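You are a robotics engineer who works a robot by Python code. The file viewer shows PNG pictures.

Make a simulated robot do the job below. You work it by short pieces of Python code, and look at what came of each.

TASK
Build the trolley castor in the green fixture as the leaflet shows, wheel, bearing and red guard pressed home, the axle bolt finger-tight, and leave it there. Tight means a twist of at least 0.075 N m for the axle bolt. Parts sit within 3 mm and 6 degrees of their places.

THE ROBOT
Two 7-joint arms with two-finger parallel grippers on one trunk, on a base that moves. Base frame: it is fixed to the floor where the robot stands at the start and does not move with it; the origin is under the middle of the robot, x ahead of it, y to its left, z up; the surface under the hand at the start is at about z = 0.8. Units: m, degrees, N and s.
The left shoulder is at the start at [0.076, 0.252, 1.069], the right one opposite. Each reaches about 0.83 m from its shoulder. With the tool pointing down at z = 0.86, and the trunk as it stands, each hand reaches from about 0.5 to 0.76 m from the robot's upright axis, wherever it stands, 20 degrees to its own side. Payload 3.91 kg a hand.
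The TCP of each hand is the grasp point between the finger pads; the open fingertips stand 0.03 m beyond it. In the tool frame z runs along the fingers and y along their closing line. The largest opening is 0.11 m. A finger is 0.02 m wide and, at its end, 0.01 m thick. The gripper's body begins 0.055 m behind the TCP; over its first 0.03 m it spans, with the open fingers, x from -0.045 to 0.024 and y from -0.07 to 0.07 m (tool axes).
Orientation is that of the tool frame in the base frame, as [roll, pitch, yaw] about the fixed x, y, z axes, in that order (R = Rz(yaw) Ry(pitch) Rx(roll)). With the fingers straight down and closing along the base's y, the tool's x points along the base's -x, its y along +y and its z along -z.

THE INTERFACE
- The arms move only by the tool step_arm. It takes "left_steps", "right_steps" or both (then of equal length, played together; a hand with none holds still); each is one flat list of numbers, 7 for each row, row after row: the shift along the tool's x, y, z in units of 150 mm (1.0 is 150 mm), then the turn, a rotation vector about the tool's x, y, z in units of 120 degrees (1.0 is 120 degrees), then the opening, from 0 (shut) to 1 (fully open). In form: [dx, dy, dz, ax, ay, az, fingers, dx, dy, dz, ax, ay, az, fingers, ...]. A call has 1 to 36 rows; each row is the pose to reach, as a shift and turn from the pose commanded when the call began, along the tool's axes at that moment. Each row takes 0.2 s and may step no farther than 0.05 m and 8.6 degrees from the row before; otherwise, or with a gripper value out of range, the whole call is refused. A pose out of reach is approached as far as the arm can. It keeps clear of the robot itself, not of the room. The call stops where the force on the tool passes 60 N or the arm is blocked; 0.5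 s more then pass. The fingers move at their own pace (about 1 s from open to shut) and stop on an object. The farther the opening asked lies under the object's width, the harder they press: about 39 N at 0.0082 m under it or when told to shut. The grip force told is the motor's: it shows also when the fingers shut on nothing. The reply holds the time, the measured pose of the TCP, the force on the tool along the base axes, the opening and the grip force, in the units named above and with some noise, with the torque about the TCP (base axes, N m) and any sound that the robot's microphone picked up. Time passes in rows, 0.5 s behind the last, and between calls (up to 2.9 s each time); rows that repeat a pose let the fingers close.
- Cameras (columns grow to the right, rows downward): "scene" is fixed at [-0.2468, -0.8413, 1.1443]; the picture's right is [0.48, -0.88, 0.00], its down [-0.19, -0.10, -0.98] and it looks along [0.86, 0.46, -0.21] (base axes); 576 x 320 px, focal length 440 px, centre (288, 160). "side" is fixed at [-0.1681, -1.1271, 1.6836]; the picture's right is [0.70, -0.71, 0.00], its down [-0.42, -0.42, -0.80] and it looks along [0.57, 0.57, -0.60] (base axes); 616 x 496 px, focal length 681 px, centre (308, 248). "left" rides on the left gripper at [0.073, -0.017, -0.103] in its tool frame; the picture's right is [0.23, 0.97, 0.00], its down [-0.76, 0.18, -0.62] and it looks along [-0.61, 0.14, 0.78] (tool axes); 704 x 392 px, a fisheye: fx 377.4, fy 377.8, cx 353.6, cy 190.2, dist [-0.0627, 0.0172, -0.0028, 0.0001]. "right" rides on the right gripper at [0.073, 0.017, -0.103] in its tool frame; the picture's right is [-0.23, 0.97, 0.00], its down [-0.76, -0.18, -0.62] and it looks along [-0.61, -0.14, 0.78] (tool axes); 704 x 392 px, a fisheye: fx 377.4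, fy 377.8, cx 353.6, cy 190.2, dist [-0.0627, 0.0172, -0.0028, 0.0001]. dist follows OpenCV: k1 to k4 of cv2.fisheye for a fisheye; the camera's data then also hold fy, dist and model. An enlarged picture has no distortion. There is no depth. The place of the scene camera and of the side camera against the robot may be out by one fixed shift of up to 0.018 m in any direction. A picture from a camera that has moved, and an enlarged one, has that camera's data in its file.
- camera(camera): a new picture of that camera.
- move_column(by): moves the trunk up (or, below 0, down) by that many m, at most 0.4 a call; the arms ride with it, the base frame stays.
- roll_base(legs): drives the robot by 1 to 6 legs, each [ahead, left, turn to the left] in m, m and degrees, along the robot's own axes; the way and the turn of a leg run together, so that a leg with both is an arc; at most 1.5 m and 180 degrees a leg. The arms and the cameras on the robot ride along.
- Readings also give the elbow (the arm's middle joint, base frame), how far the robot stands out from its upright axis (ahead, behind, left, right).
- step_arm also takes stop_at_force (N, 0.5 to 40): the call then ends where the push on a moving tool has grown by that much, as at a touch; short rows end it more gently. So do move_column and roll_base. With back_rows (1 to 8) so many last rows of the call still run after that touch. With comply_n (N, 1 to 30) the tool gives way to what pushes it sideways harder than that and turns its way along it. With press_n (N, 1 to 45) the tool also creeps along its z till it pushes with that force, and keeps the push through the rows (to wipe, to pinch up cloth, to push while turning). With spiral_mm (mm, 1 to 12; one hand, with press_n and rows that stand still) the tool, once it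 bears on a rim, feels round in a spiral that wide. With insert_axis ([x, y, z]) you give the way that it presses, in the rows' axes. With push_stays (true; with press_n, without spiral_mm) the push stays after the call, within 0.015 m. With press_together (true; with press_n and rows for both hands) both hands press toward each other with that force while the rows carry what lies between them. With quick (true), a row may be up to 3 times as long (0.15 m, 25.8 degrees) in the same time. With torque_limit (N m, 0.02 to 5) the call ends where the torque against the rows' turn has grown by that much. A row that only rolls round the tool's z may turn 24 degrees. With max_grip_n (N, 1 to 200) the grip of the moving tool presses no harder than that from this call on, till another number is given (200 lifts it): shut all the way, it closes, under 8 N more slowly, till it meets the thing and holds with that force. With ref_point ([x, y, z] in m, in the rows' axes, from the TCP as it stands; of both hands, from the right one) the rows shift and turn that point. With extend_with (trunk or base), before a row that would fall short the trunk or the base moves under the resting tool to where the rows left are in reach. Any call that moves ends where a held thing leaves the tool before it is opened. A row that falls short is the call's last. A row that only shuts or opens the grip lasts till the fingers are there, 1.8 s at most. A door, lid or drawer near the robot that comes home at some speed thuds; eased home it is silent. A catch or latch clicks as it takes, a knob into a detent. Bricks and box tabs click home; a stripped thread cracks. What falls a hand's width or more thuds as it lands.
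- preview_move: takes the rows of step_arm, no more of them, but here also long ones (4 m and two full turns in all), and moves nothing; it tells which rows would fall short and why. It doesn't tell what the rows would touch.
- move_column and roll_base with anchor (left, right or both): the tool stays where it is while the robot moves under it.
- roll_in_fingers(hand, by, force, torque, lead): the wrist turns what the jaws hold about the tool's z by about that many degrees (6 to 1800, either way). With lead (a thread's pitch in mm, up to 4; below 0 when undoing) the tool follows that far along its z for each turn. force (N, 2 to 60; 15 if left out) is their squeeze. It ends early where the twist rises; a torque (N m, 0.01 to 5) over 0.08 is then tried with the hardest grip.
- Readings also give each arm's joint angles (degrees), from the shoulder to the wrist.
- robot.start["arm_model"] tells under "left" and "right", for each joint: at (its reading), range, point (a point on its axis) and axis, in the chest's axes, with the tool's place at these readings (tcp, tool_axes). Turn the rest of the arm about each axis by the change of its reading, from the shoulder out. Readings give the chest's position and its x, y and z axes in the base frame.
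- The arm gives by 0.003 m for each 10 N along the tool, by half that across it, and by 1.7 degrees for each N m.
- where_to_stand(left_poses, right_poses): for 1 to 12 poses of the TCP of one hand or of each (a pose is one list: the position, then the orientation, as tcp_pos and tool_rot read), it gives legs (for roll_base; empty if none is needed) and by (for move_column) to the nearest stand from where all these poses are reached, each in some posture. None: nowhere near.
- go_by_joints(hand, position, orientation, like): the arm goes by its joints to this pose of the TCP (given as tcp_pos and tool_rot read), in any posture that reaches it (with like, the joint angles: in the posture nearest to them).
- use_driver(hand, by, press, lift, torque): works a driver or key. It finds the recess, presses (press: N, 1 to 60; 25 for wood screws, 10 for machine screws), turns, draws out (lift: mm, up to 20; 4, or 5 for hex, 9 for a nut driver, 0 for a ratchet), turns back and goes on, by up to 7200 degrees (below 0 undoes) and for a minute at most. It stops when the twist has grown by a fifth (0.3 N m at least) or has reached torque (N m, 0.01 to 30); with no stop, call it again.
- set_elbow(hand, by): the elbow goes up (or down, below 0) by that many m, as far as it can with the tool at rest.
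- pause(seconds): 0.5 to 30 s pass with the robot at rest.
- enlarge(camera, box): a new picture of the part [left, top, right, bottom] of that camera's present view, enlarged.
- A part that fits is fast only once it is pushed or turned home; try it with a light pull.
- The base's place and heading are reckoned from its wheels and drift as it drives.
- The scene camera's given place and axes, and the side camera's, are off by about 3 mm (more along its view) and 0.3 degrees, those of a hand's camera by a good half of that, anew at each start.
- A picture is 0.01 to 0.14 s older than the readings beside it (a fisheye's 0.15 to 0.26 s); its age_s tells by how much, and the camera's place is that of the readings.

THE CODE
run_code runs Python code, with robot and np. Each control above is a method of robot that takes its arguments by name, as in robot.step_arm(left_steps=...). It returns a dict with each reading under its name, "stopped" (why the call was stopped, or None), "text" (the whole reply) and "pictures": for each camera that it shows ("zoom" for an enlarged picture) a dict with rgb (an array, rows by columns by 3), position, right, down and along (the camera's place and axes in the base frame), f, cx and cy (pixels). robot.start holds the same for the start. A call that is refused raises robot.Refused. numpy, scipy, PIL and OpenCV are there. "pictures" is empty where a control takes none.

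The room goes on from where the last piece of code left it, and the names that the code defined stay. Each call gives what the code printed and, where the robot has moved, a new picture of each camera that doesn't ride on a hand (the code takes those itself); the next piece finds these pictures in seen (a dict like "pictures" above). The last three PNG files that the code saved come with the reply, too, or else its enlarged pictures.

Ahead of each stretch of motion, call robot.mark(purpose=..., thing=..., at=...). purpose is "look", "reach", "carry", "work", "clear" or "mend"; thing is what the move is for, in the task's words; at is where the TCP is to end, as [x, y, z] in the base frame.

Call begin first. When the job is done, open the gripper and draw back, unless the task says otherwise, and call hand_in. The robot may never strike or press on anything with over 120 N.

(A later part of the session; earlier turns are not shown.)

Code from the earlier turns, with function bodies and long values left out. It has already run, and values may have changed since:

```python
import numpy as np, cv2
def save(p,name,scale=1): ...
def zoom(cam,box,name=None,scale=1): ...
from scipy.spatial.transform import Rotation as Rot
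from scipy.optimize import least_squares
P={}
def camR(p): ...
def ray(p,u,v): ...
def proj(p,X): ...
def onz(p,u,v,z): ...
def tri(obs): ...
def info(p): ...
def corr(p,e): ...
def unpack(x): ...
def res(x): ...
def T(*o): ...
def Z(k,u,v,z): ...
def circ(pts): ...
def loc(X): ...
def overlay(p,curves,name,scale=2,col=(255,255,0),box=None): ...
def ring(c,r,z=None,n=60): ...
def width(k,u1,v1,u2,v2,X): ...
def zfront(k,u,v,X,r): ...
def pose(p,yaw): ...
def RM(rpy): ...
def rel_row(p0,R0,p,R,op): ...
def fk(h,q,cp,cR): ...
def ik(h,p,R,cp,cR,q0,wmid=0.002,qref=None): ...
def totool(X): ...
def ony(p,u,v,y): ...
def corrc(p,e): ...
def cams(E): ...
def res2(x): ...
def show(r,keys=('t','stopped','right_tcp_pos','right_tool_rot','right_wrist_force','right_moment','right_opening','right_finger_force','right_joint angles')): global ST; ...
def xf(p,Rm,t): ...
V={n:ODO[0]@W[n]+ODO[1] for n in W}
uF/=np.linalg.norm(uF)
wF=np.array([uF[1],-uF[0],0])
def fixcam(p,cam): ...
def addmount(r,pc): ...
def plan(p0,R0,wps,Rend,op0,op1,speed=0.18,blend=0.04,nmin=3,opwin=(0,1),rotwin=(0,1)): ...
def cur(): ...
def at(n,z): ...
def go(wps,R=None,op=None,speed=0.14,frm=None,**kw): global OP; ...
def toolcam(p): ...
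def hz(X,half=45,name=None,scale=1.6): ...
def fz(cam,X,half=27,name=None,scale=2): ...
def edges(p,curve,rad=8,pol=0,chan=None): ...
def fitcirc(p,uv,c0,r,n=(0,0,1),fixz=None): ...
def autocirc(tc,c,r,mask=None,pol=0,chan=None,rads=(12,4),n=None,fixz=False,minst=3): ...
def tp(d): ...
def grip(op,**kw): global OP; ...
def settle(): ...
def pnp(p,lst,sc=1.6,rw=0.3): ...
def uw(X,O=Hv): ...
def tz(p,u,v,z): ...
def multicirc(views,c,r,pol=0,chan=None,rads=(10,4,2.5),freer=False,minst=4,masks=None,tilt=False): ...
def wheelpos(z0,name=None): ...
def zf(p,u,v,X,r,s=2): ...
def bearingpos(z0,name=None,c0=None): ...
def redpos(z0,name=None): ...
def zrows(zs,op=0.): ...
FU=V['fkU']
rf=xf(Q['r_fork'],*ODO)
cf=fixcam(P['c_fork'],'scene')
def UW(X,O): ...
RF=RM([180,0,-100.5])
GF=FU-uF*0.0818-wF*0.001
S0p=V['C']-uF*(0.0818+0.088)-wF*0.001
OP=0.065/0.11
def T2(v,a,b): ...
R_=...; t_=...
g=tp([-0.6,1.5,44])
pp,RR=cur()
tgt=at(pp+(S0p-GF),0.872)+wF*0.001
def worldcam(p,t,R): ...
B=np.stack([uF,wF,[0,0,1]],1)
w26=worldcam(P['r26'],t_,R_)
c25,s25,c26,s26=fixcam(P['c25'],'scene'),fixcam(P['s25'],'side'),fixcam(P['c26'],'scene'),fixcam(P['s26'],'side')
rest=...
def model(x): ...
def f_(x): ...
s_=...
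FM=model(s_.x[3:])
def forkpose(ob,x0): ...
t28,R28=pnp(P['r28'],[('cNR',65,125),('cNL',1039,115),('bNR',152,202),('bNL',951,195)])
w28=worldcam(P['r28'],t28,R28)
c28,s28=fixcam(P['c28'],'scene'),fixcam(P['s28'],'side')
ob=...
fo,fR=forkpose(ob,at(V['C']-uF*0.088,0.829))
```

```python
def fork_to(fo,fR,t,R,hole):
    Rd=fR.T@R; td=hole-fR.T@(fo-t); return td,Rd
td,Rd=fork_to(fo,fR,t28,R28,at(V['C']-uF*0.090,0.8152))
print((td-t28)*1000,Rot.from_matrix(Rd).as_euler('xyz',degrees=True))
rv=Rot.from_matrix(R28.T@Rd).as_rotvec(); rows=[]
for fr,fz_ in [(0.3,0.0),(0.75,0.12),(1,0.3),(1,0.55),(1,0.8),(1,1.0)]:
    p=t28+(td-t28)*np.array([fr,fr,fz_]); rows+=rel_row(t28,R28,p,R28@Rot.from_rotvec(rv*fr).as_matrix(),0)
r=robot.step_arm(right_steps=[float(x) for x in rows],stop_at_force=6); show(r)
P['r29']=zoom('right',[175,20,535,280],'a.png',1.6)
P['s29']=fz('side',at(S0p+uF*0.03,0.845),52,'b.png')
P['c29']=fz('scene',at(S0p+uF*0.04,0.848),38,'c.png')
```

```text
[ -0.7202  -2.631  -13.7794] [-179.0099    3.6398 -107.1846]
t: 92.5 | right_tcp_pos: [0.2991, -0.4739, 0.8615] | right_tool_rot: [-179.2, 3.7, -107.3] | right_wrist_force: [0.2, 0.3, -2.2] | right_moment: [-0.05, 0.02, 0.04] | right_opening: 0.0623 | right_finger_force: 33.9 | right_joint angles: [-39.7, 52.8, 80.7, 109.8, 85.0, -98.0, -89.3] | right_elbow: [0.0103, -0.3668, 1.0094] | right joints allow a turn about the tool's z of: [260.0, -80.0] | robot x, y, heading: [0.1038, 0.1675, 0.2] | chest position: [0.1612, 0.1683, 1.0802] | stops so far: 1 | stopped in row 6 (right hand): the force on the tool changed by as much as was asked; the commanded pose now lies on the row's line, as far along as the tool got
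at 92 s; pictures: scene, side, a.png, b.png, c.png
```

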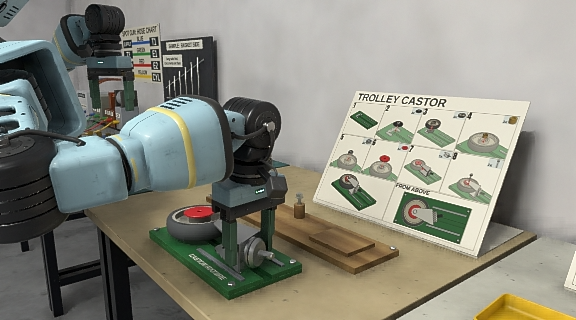

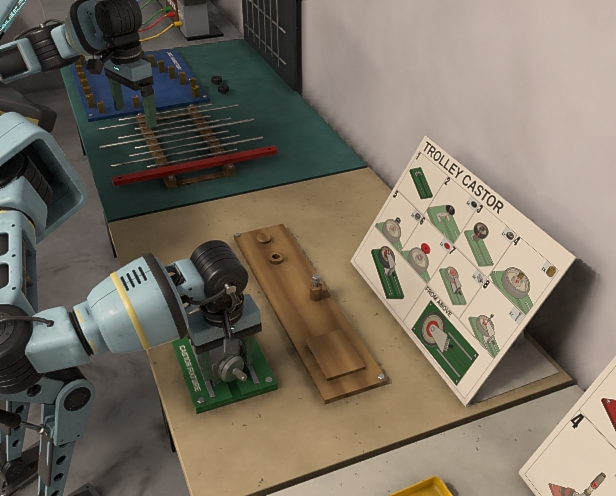

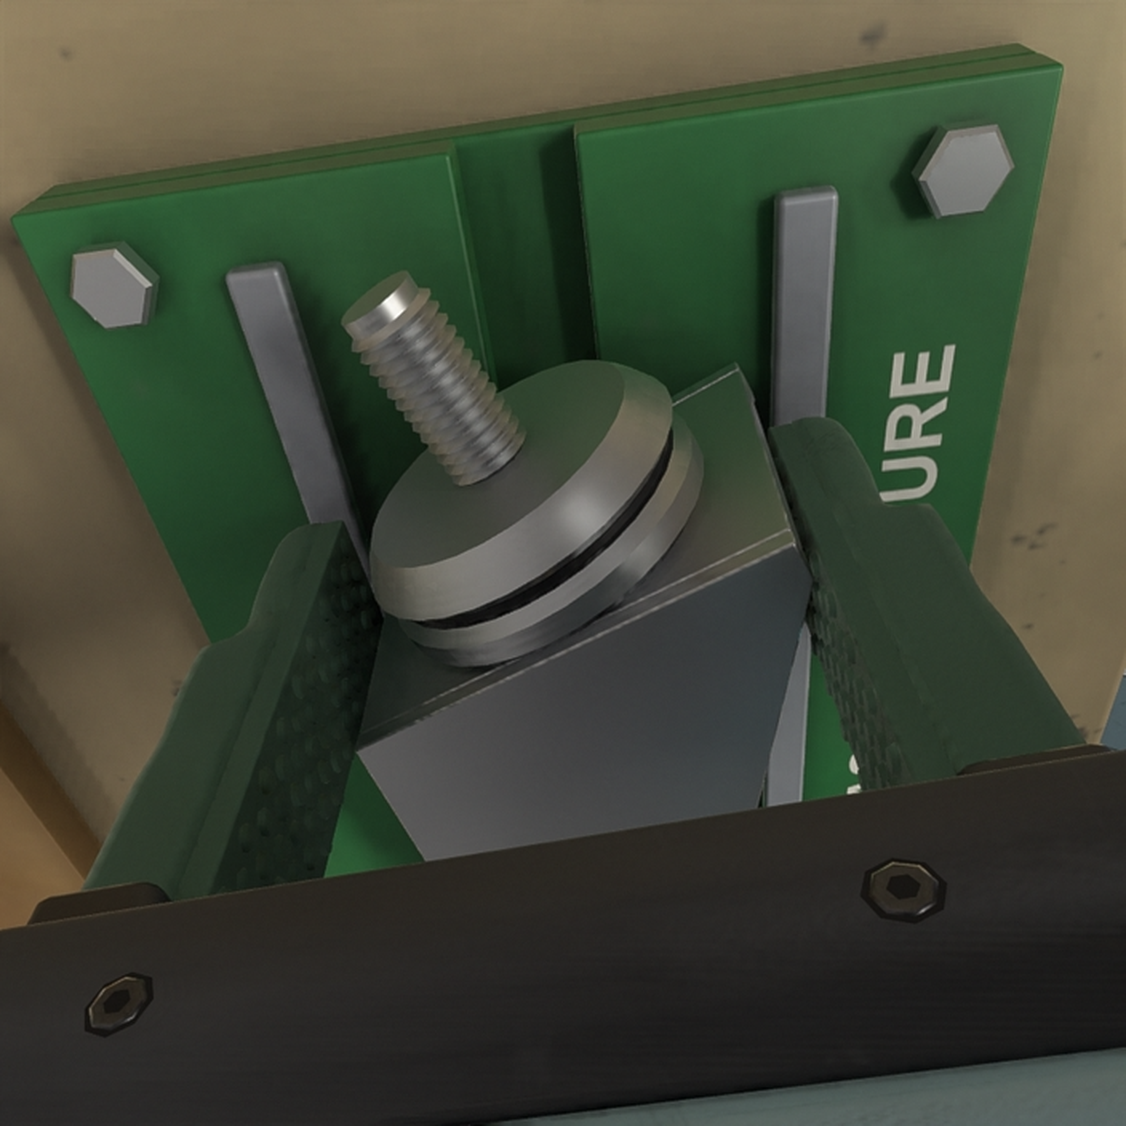

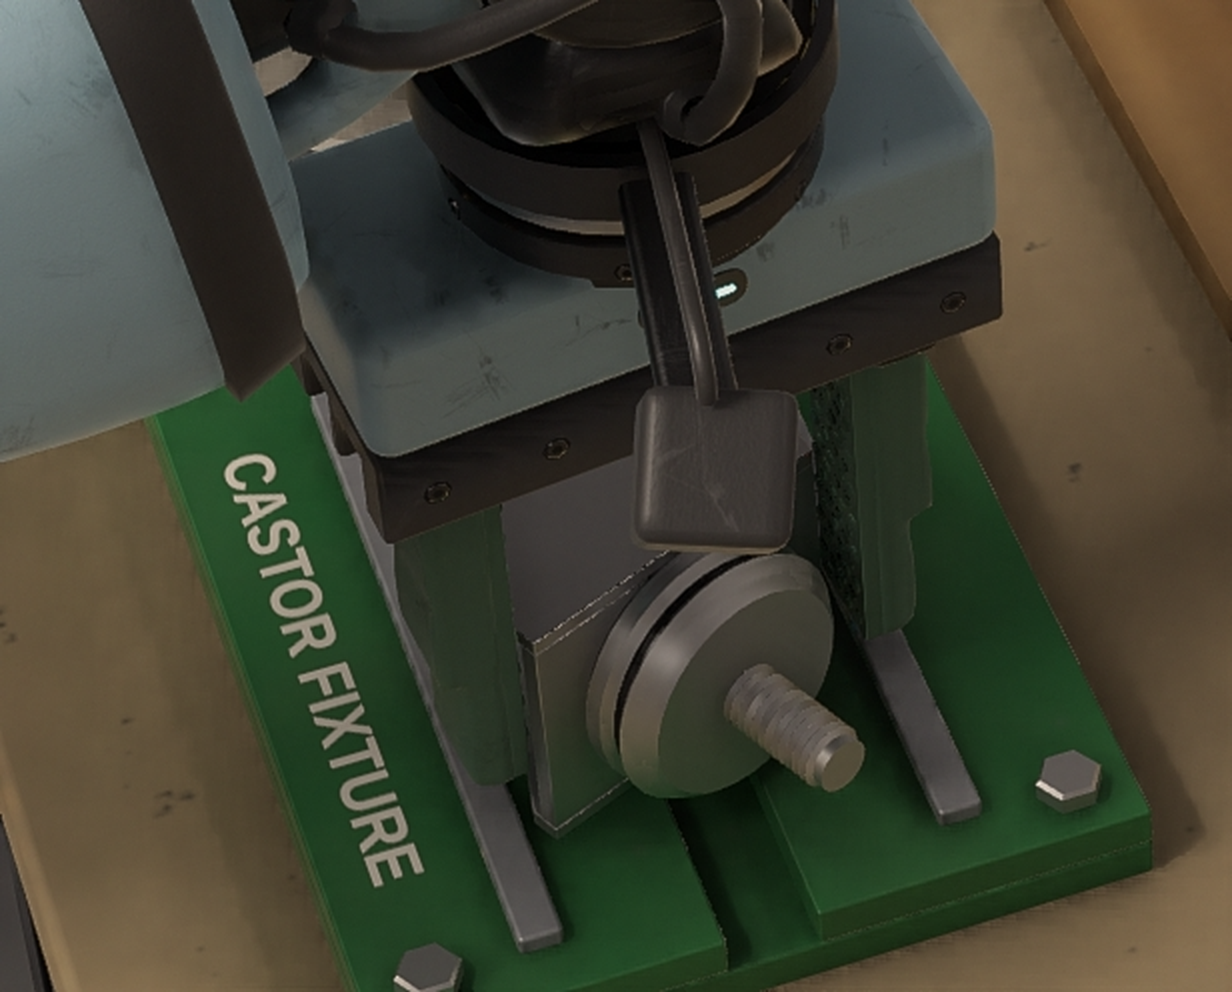

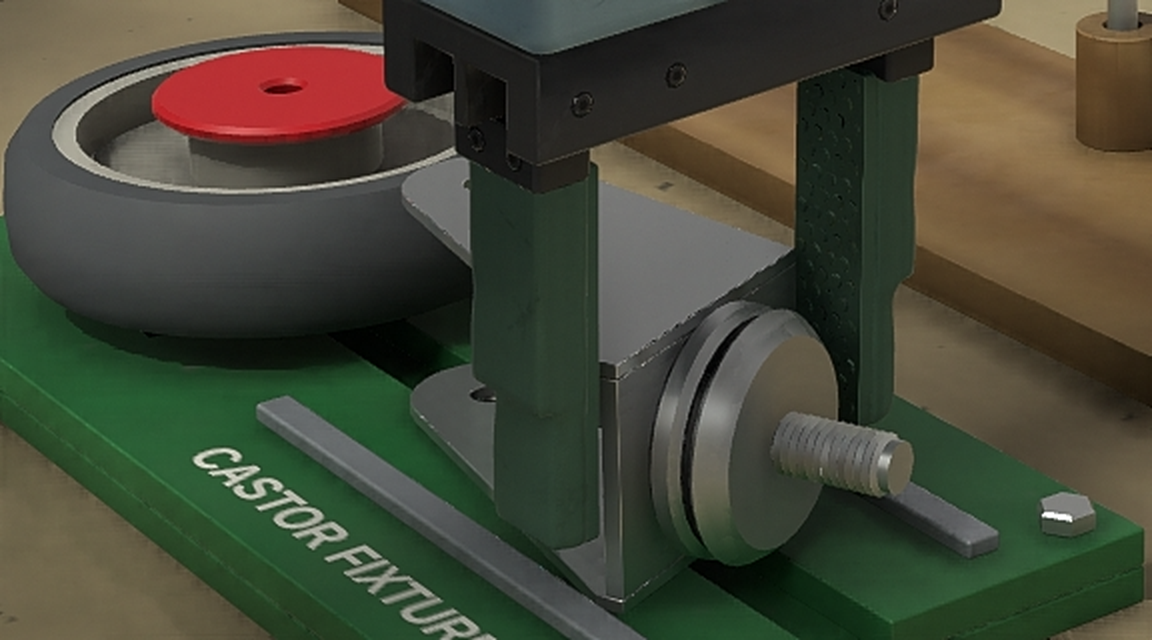

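```python
t29,R29=pnp(P['r29'],[('cNR',11,218),('cNL',1064,66),('bNR',109,285),('bNL',967,169)])
w29=worldcam(P['r29'],t29,R29); c29,s29=fixcam(P['c29'],'scene'),fixcam(P['s29'],'side')
ob=[('hL',c29,490,395,2),('c2',c29,616,366,2),('c2l',c29,624,611,2),('stem',c29,901,467,2),
('c2',s29,532,644,2),('c2l',s29,555,839,2),('stem',s29,845,765,2),
('c1',w29,356,752,1.6),('c2',w29,793,542,1.6),('c2l',w29,737,363,1.6),('stem',w29,375,293,1.6)]
fo,fR=forkpose(ob,at(V['C']-uF*0.09,0.816))
def forkcurves(fo,fR):
    a=np.radians(np.linspace(-80,80,25)); tip=np.stack([0.0168*np.cos(a),0.0168*np.sin(a),0*a],1)
    H_=FM['hU'][2]; out=[]
    def seg(a,b,n=14): return np.linspace(a,b,n)
    o=np.vstack([tip,seg(tip[-1],FM['c1']*[1,1,0]),seg(FM['c1']*[1,1,0],FM['c2l']),seg(np.array([-0.0912,-0.0315,0]),tip[0])])
    for z in (0,H_): out.append(fo+(o+[0,0,z])@(fR@B).T)
    out.append(fo+np.vstack([ring(FM['hU'],0.0044,n=16),ring(FM['hL'],0.0044,n=16)])@(fR@B).T)
    return out
cz=fixcam(fz('scene',at(V['C']-uF*0.1,0.84),22),'scene')
overlay(cz,forkcurves(fo,fR),'a.png')
```

```text
pnp tcp [ 0.3022 -0.4684  0.8624] d [3.14 5.51 0.89] rot [-0.08 -0.12  0.14] res [-0.4 -1.5 -2.1 -1.4  0.6  2.8  1.3  1.1]
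fork hole (u,w,z bottom) [-90.5  -0.2 817. ] rot about u,w,z [0.12 0.12 0.2 ] res [ 0.2 -1.6  0.5 -1.4 -0.3  0.3 -0.5 -0.3  0.6 -0.2  0.7  0.2 -1.8  0.8  0.7 -2.1  0.1  0.3 -0.7 -1.3 -0.   1. ]
c2l [-186.7  -28.8  816.8] c1l [-160.4   29.   816.8]
at 92 s; pictures: a.png
```

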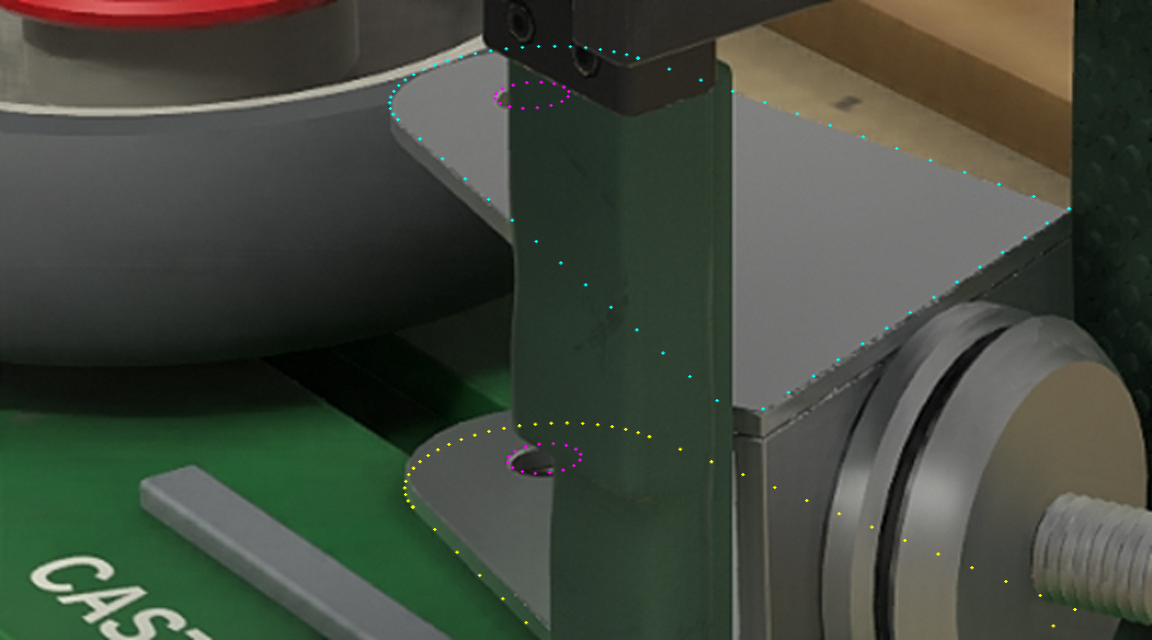

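```python
FT=(R29.T@(fo-t29),R29.T@fR)
pp,RR=cur()
robot.mark(purpose='work',thing='fork',at=[float(x) for x in pp+uF*0.0905])
go([pp+uF*0.006+[0,0,-0.0014],pp+uF*0.042+wF*0.0003+[0,0,-0.0014]],speed=0.025,blend=0.003,stop_at_force=12)
settle()
P['r30']=zoom('right',[175,20,535,280],'a.png',1.6)
P['c30']=fz('scene',at(V['C']-uF*0.05,0.84),22)
overlay(fixcam(P['c30'],'scene'),forkcurves(fo+uF*0.042,fR),'b.png')
P['s30']=fz('side',at(V['C']-uF*0.1,0.845),52,'c.png')
```

```text
t: 95.0 | right_tcp_pos: [0.316, -0.4413, 0.8622] | right_tool_rot: [-178.4, 3.8, -108.6] | right_wrist_force: [7.4, -1.0, -0.9] | right_moment: [-0.06, -0.19, -0.53] | right_opening: 0.0604 | right_finger_force: 35.1 | right_joint angles: [-38.6, 52.9, 79.2, 116.1, 85.3, -97.3, -81.4] | right_elbow: [0.0125, -0.3664, 1.0036] | right joints allow a turn about the tool's z of: [250.0, -90.0] | robot x, y, heading: [0.1039, 0.1675, 0.3] | chest position: [0.1614, 0.1693, 1.0797] | stops so far: 1 | stopped in row 9 (right hand): the force on the tool changed by as much as was asked; the commanded pose now lies on the row's line, as far along as the tool got
t: 95.5 | right_tcp_pos: [0.3158, -0.4414, 0.8598] | right_tool_rot: [-178.6, 4.1, -108.3] | right_wrist_force: [8.0, 0.1, 0.6] | right_mean force: [7.52, -0.24, 0.7] | right_moment: [-0.04, -0.18, -0.69] | right_opening: 0.0604 | right_finger_force: 35.6 | right_joint angles: [-38.7, 53.1, 79.2, 115.8, 85.4, -97.4, -81.7] | right_elbow: [0.0147, -0.3669, 1.007] | robot x, y, heading: [0.1039, 0.1675, 0.3] | chest position: [0.1615, 0.1694, 1.0797] | stops so far: 1
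at 96 s; pictures: scene, side, a.png, b.png, c.png
```

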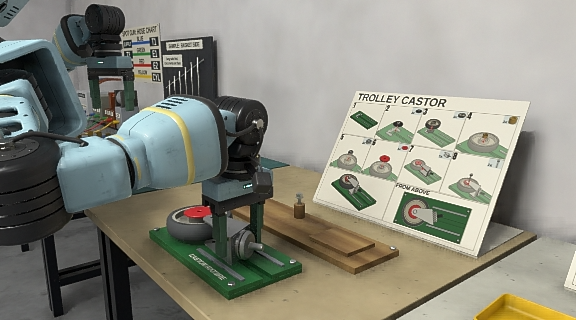

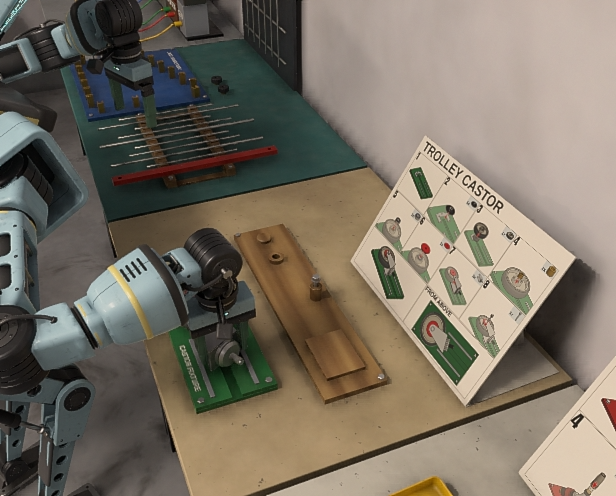

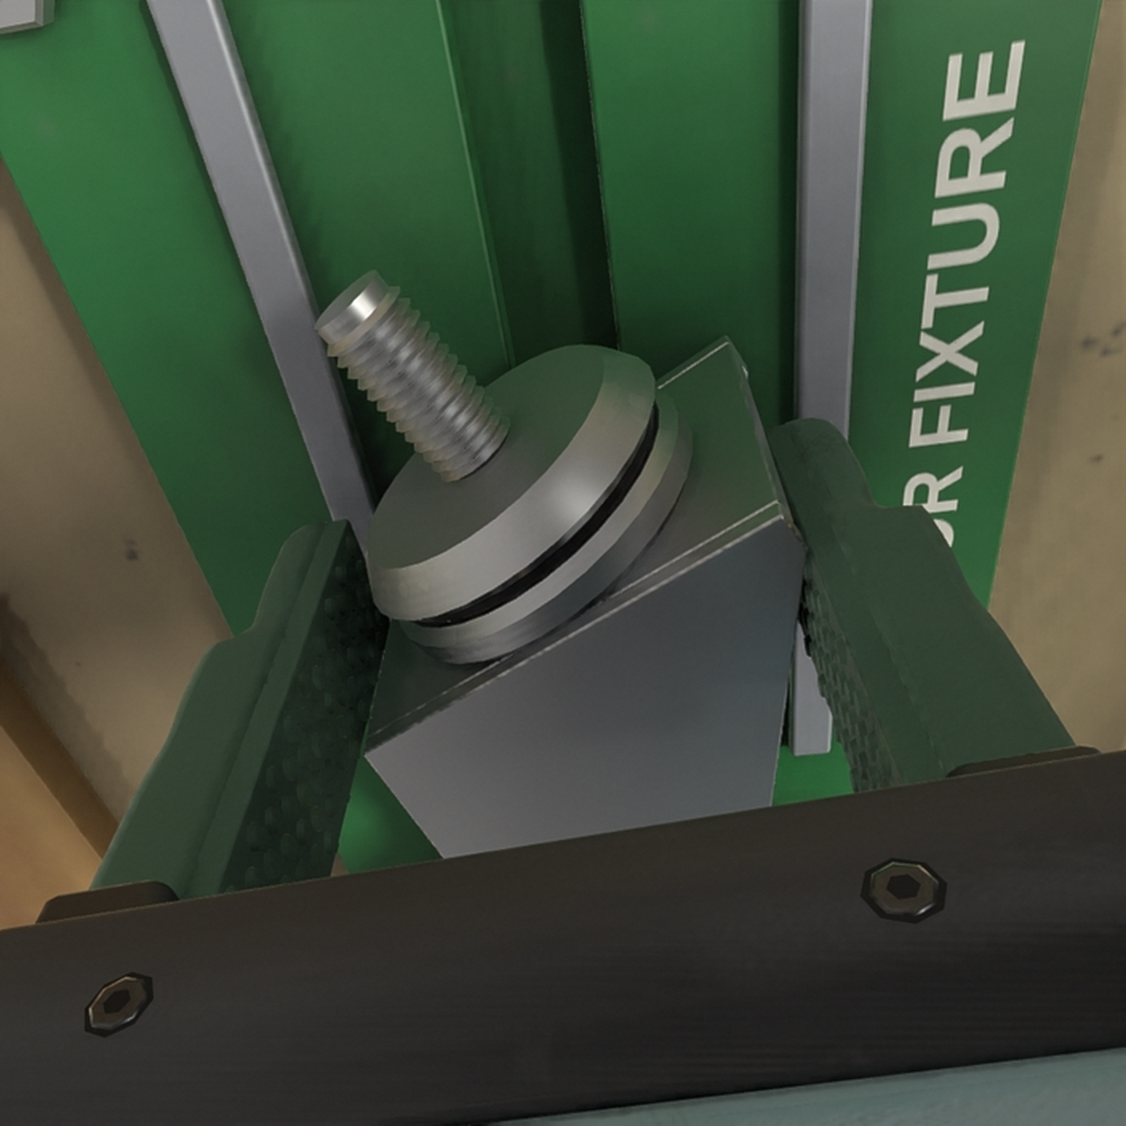

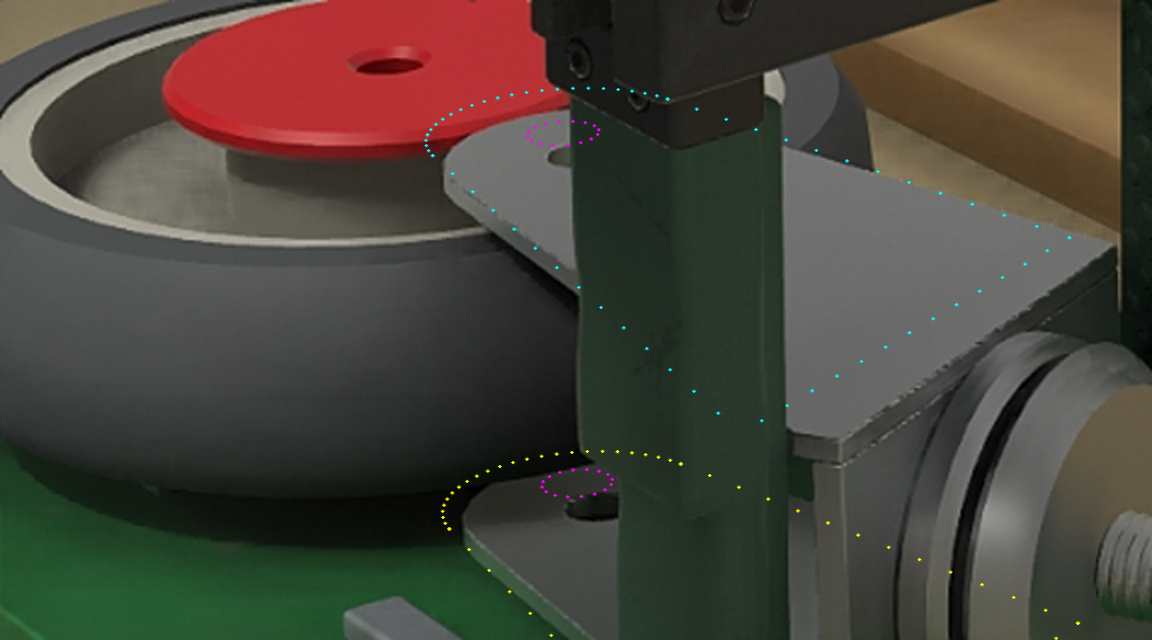

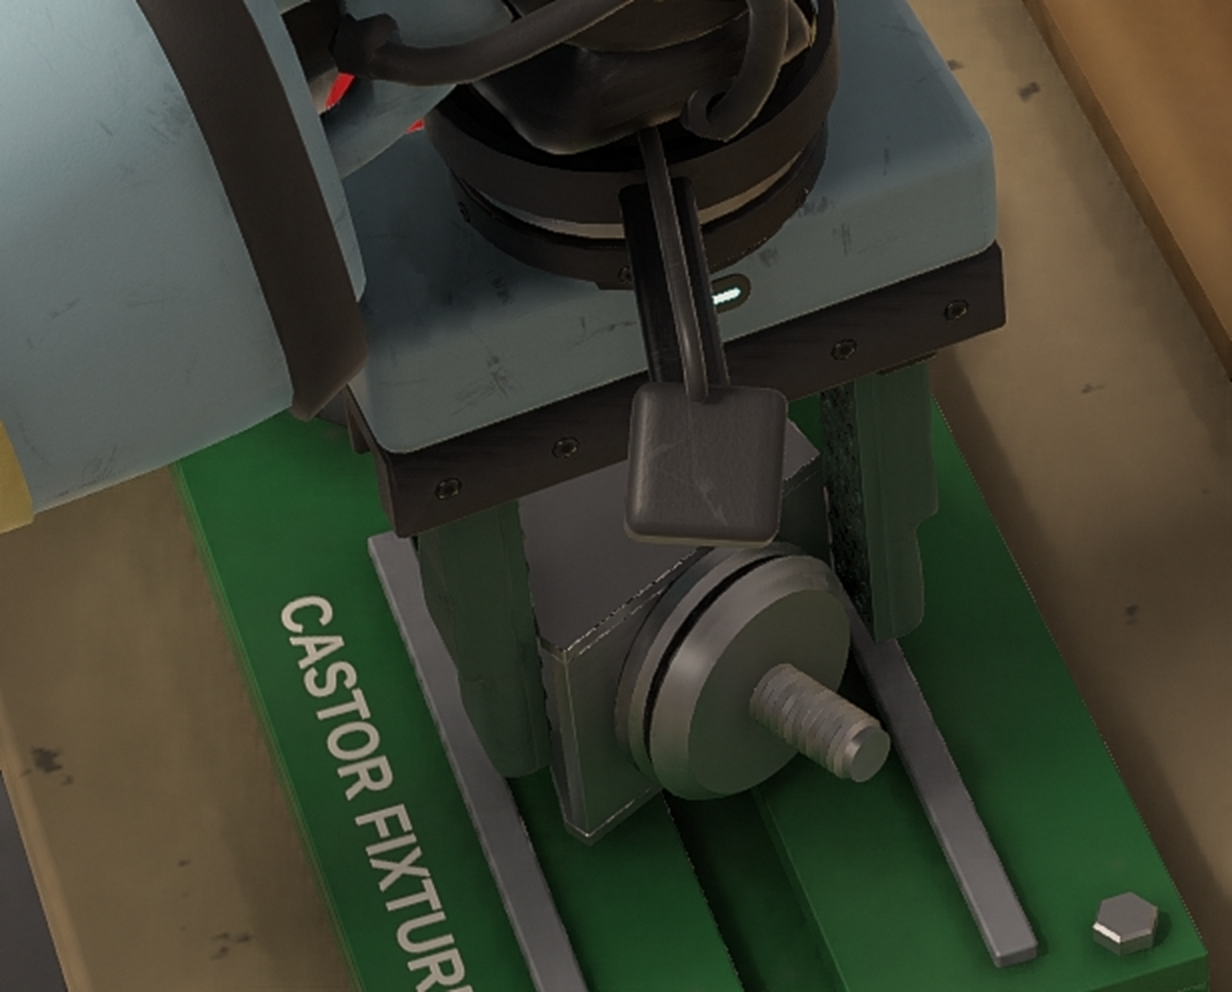

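```python
c30,s30=fixcam(P['c30'],'scene'),fixcam(P['s30'],'side')
ob=[('hL',c30,601,506,2),('c2',c30,837,438,2),('c1',c30,1114,241,2),('c2',s30,564,650,2),('c2l',s30,589,844,2),('stem',s30,869,754,2),('c1',s30,820,452,2)]
fo,fR=forkpose(ob,at(V['C']-uF*0.055,0.816))
def stemgrip(fo,fR):
    yaw=np.degrees(Rot.from_matrix(fR).as_rotvec()[2]); Rz=RM([0,0,yaw])
    p=fo+Rz@B@np.array([-0.1112,0.0125,0]); p[2]=0.8605
    return p,RM([180,0,np.degrees(np.arctan2(uF[1],uF[0]))-180+24.3+yaw])
gp,gR=stemgrip(fo,fR); print(gp,Rot.from_matrix(gR).as_euler('xyz',degrees=True))
OFF=np.array([-0.0033,-0.0053,-0.0005])
robot.mark(purpose='mend',thing='fork',at=[float(x) for x in gp+OFF])
r=grip(0.076)
P['r31']=zoom('right',[175,20,535,280],'a.png',1.6)
P['c31']=fz('scene',at(V['C']-uF*0.1,0.84),30,'b.png')
```

```text
fork hole (u,w,z bottom) [-55.6  -0.7 816.4] rot about u,w,z [-0.71 -0.14  3.64] res [ 0.2 -0.2  0.4 -0.2 -0.3  0.5 -0.4 -0.3  0.8 -0.2 -0.1  0.2 -0.6  0.2]
c2l [-153.3  -23.4  816.3] c1l [-123.6   32.6  817. ]
[ 0.3226 -0.4705  0.8605] [180.       0.     -85.0411]
t: 97.9 | right_tcp_pos: [0.3168, -0.4427, 0.8618] | right_tool_rot: [-178.3, 4.1, -109.7] | right_wrist_force: [-0.1, 0.8, -0.3] | right_mean force: [-0.04, 0.35, 0.05] | right_moment: [-0.02, 0.03, -0.01] | right_opening: 0.0755 | right_finger_force: 0.0 | right_joint angles: [-38.3, 53.1, 79.0, 115.7, 85.3, -97.2, -80.3] | right_elbow: [0.0117, -0.3697, 1.0017] | right hand out of reach, approached as far as the arm can: row 1 (row 1: the arm can't take that pose from this posture; short by 0.0 m and 3.0 degrees) | right joints allow a turn about the tool's z of: [250.0, -90.0] | robot x, y, heading: [0.1039, 0.1675, 0.2] | chest position: [0.1606, 0.1689, 1.0793] | stops so far: 1
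at 98 s; pictures: scene, side, a.png, b.png
```

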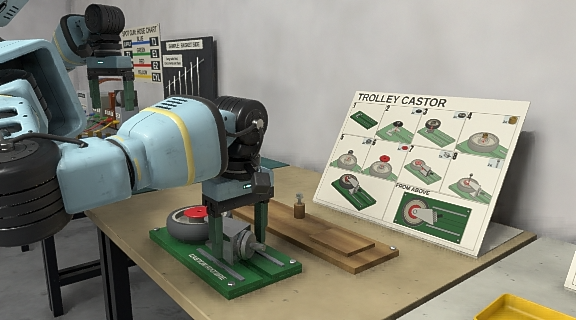

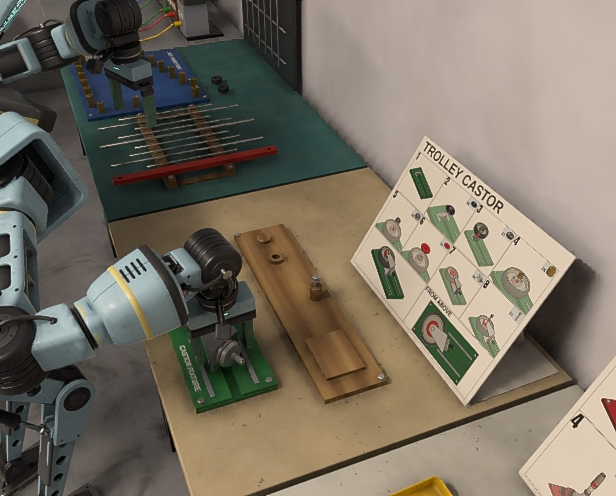

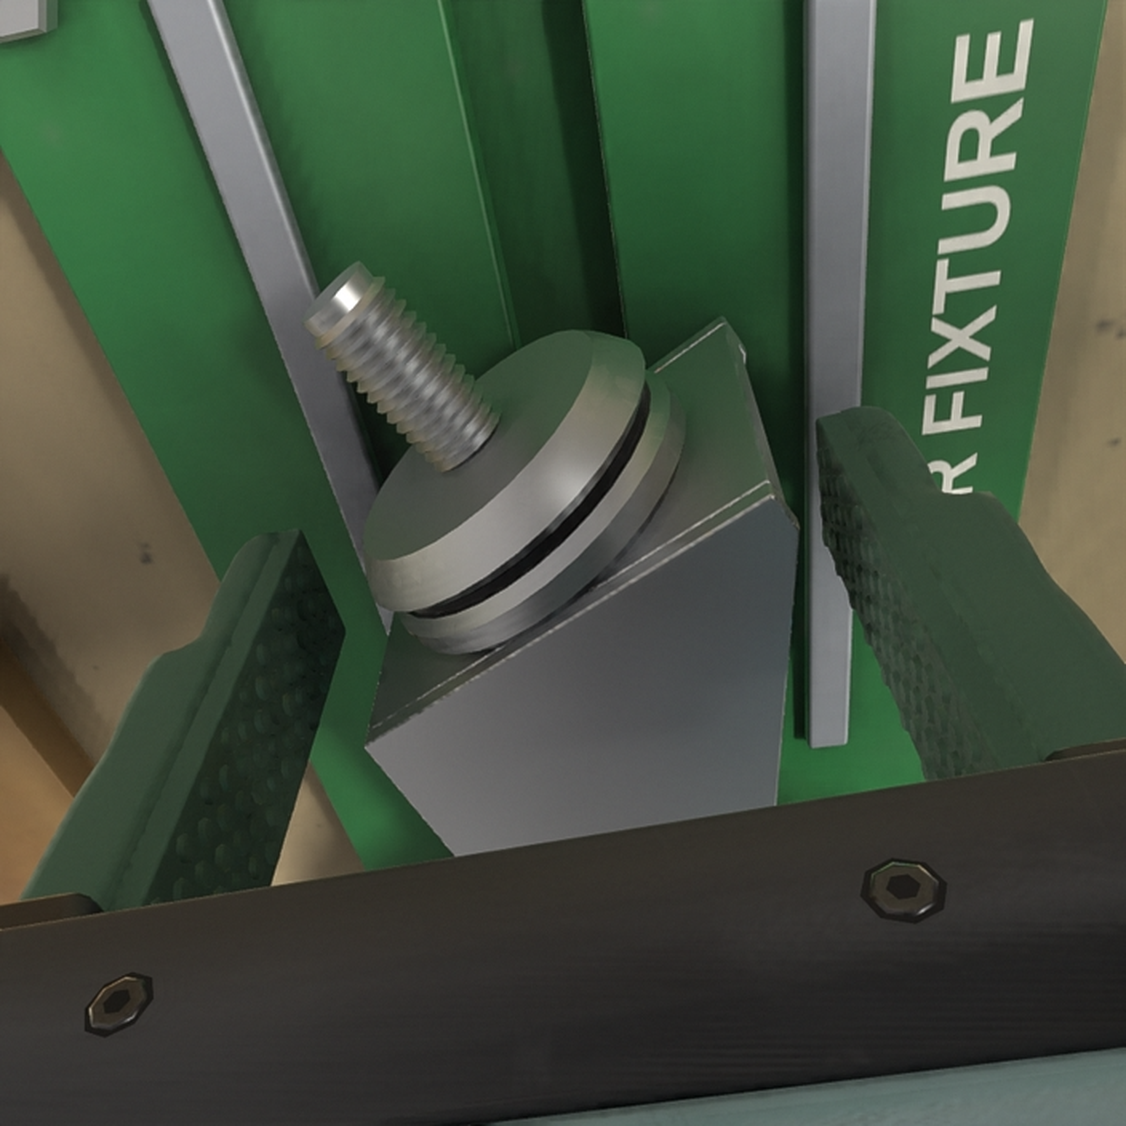

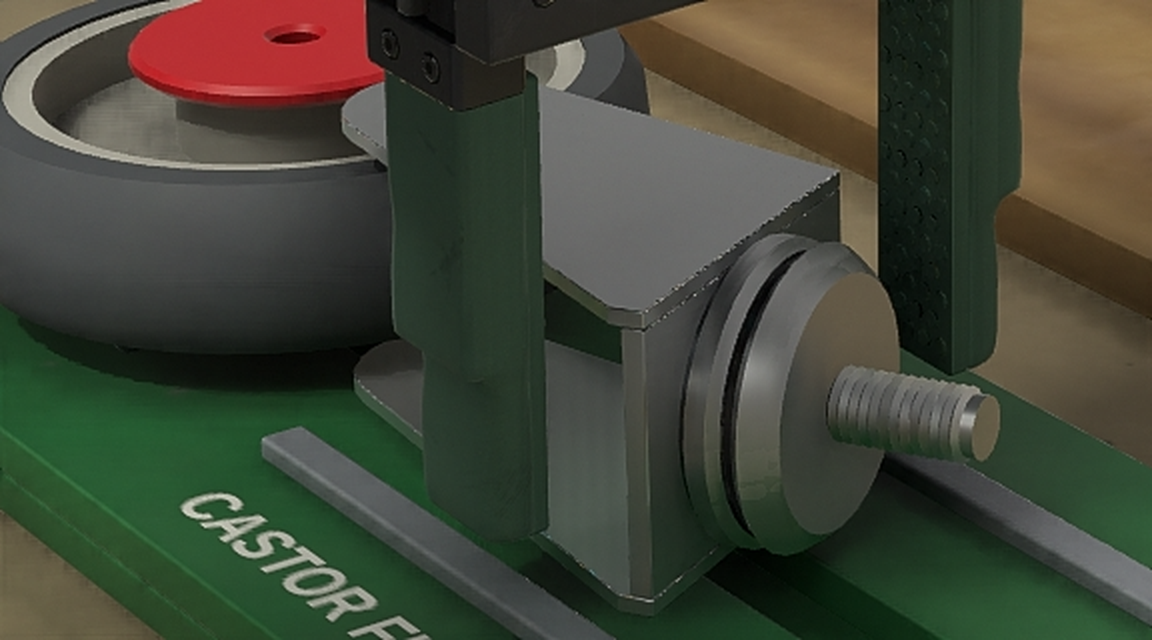

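```python
P['s31']=fz('side',at(V['C']-uF*0.1,0.845),52,'c.png')
c31=fixcam(P['c31'],'scene')
def flatpose(ob,x0,z=0.8165):
    f=lambda x:np.concatenate([proj(c,np.r_[x[:2],z]+RM([0,0,x[2]])@B@FM[n])[0]-np.array([u,v])/s for n,c,u,v,s in ob])
    s=least_squares(f,np.r_[x0[:2],0],x_scale=[.001,.001,1],loss='soft_l1'); fo=np.r_[s.x[:2],z]
    print('flat fork',UW(fo,V['C']),'yaw',s.x[2].round(2),s.fun.round(1)); return fo,RM([0,0,s.x[2]])
fo,fR=flatpose([('c2',c31,641,312,2),('c1',c31,840,171,2),('c2l',c31,654,616,2),('stem',c31,986,427,2)],fo)
gp,gR=stemgrip(fo,fR); print(gp,Rot.from_matrix(gR).as_euler('xyz',degrees=True))
pp,RR=cur(); Rc=RM([-179.1,3.7,-107.3])
rows=plan(pp,Rc,[gp+OFF+gR@[0.002,0,0]],gR,OP,OP,speed=0.035)
pv=robot.preview_move(right_steps=rows)['text']; print(pv)
```

```text
flat fork [-57.8  -0.8 816.5] yaw 4.34 [ 0.9 -0.3 -0.2 -0.1 -0.6 -0.1 -0.   0.6]
[ 0.3231 -0.4728  0.8605] [180.       0.     -84.3421]
every row is in reach
at 98 s; pictures: scene, side, c.png
```

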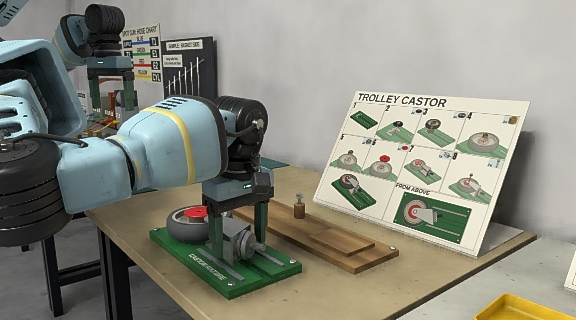

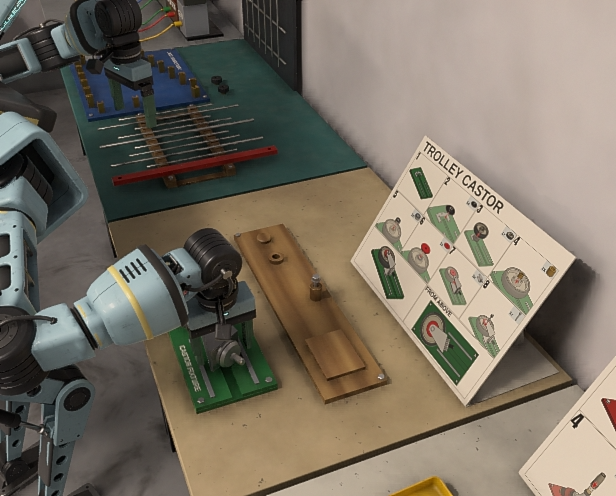

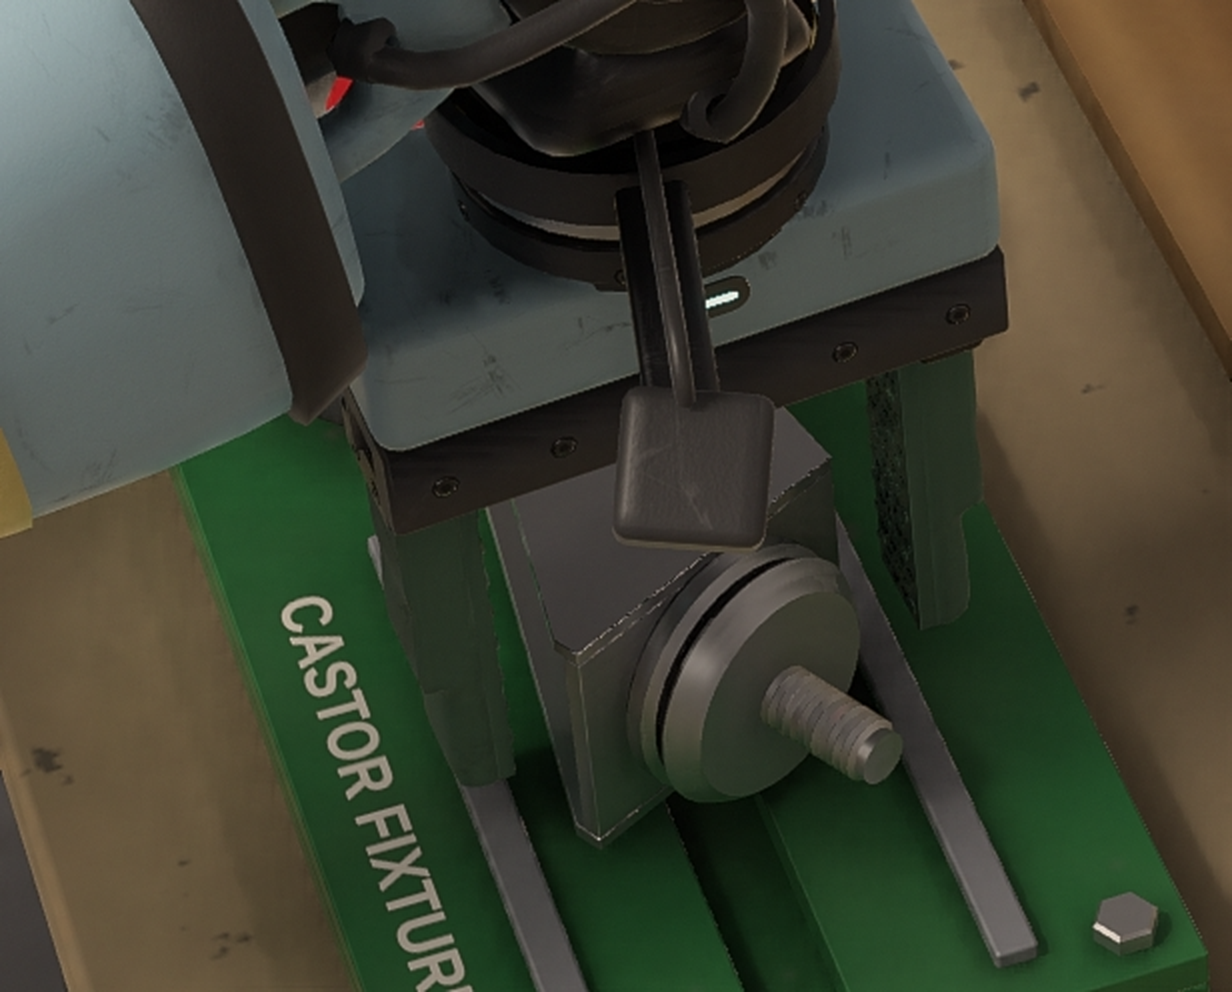

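```python
r=robot.step_arm(right_steps=rows,stop_at_force=4); show(r)
settle()
P['r32']=zoom('right',[215,20,495,260],'a.png',1.6)
P['c32']=fz('scene',at(V['C']-uF*0.12,0.84),30,'b.png')
P['s32']=fz('side',at(V['C']-uF*0.12,0.845),45,'c.png')
```

```text
t: 100.0 | right_tcp_pos: [0.3144, -0.4797, 0.8579] | right_tool_rot: [-178.8, 0.1, -87.0] | right_wrist_force: [-0.2, -0.3, -0.4] | right_moment: [-0.01, 0.01, 0.01] | right_opening: 0.0755 | right_finger_force: 0.0 | right_joint angles: [-39.8, 55.2, 79.2, 109.7, 82.1, -96.6, -107.5] | right_elbow: [0.0181, -0.372, 1.0124] | right joints allow a turn about the tool's z of: [280.0, -60.0] | robot x, y, heading: [0.1039, 0.1675, 0.2] | chest position: [0.1606, 0.1689, 1.0793] | stops so far: 1
t: 100.5 | right_tcp_pos: [0.3143, -0.4796, 0.858] | right_tool_rot: [-178.8, 0.0, -87.1] | right_wrist_force: [0.5, -0.3, -0.7] | right_mean force: [-0.28, -0.09, -0.44] | right_moment: [-0.02, 0.0, -0.02] | right_opening: 0.0755 | right_finger_force: 0.1 | right_joint angles: [-39.8, 55.2, 79.3, 109.8, 82.1, -96.6, -107.5] | right_elbow: [0.0181, -0.372, 1.0124] | robot x, y, heading: [0.1039, 0.1675, 0.2] | chest position: [0.1606, 0.1689, 1.0793] | stops so far: 1
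at 100 s; pictures: scene, side, a.png, b.png, c.png
```

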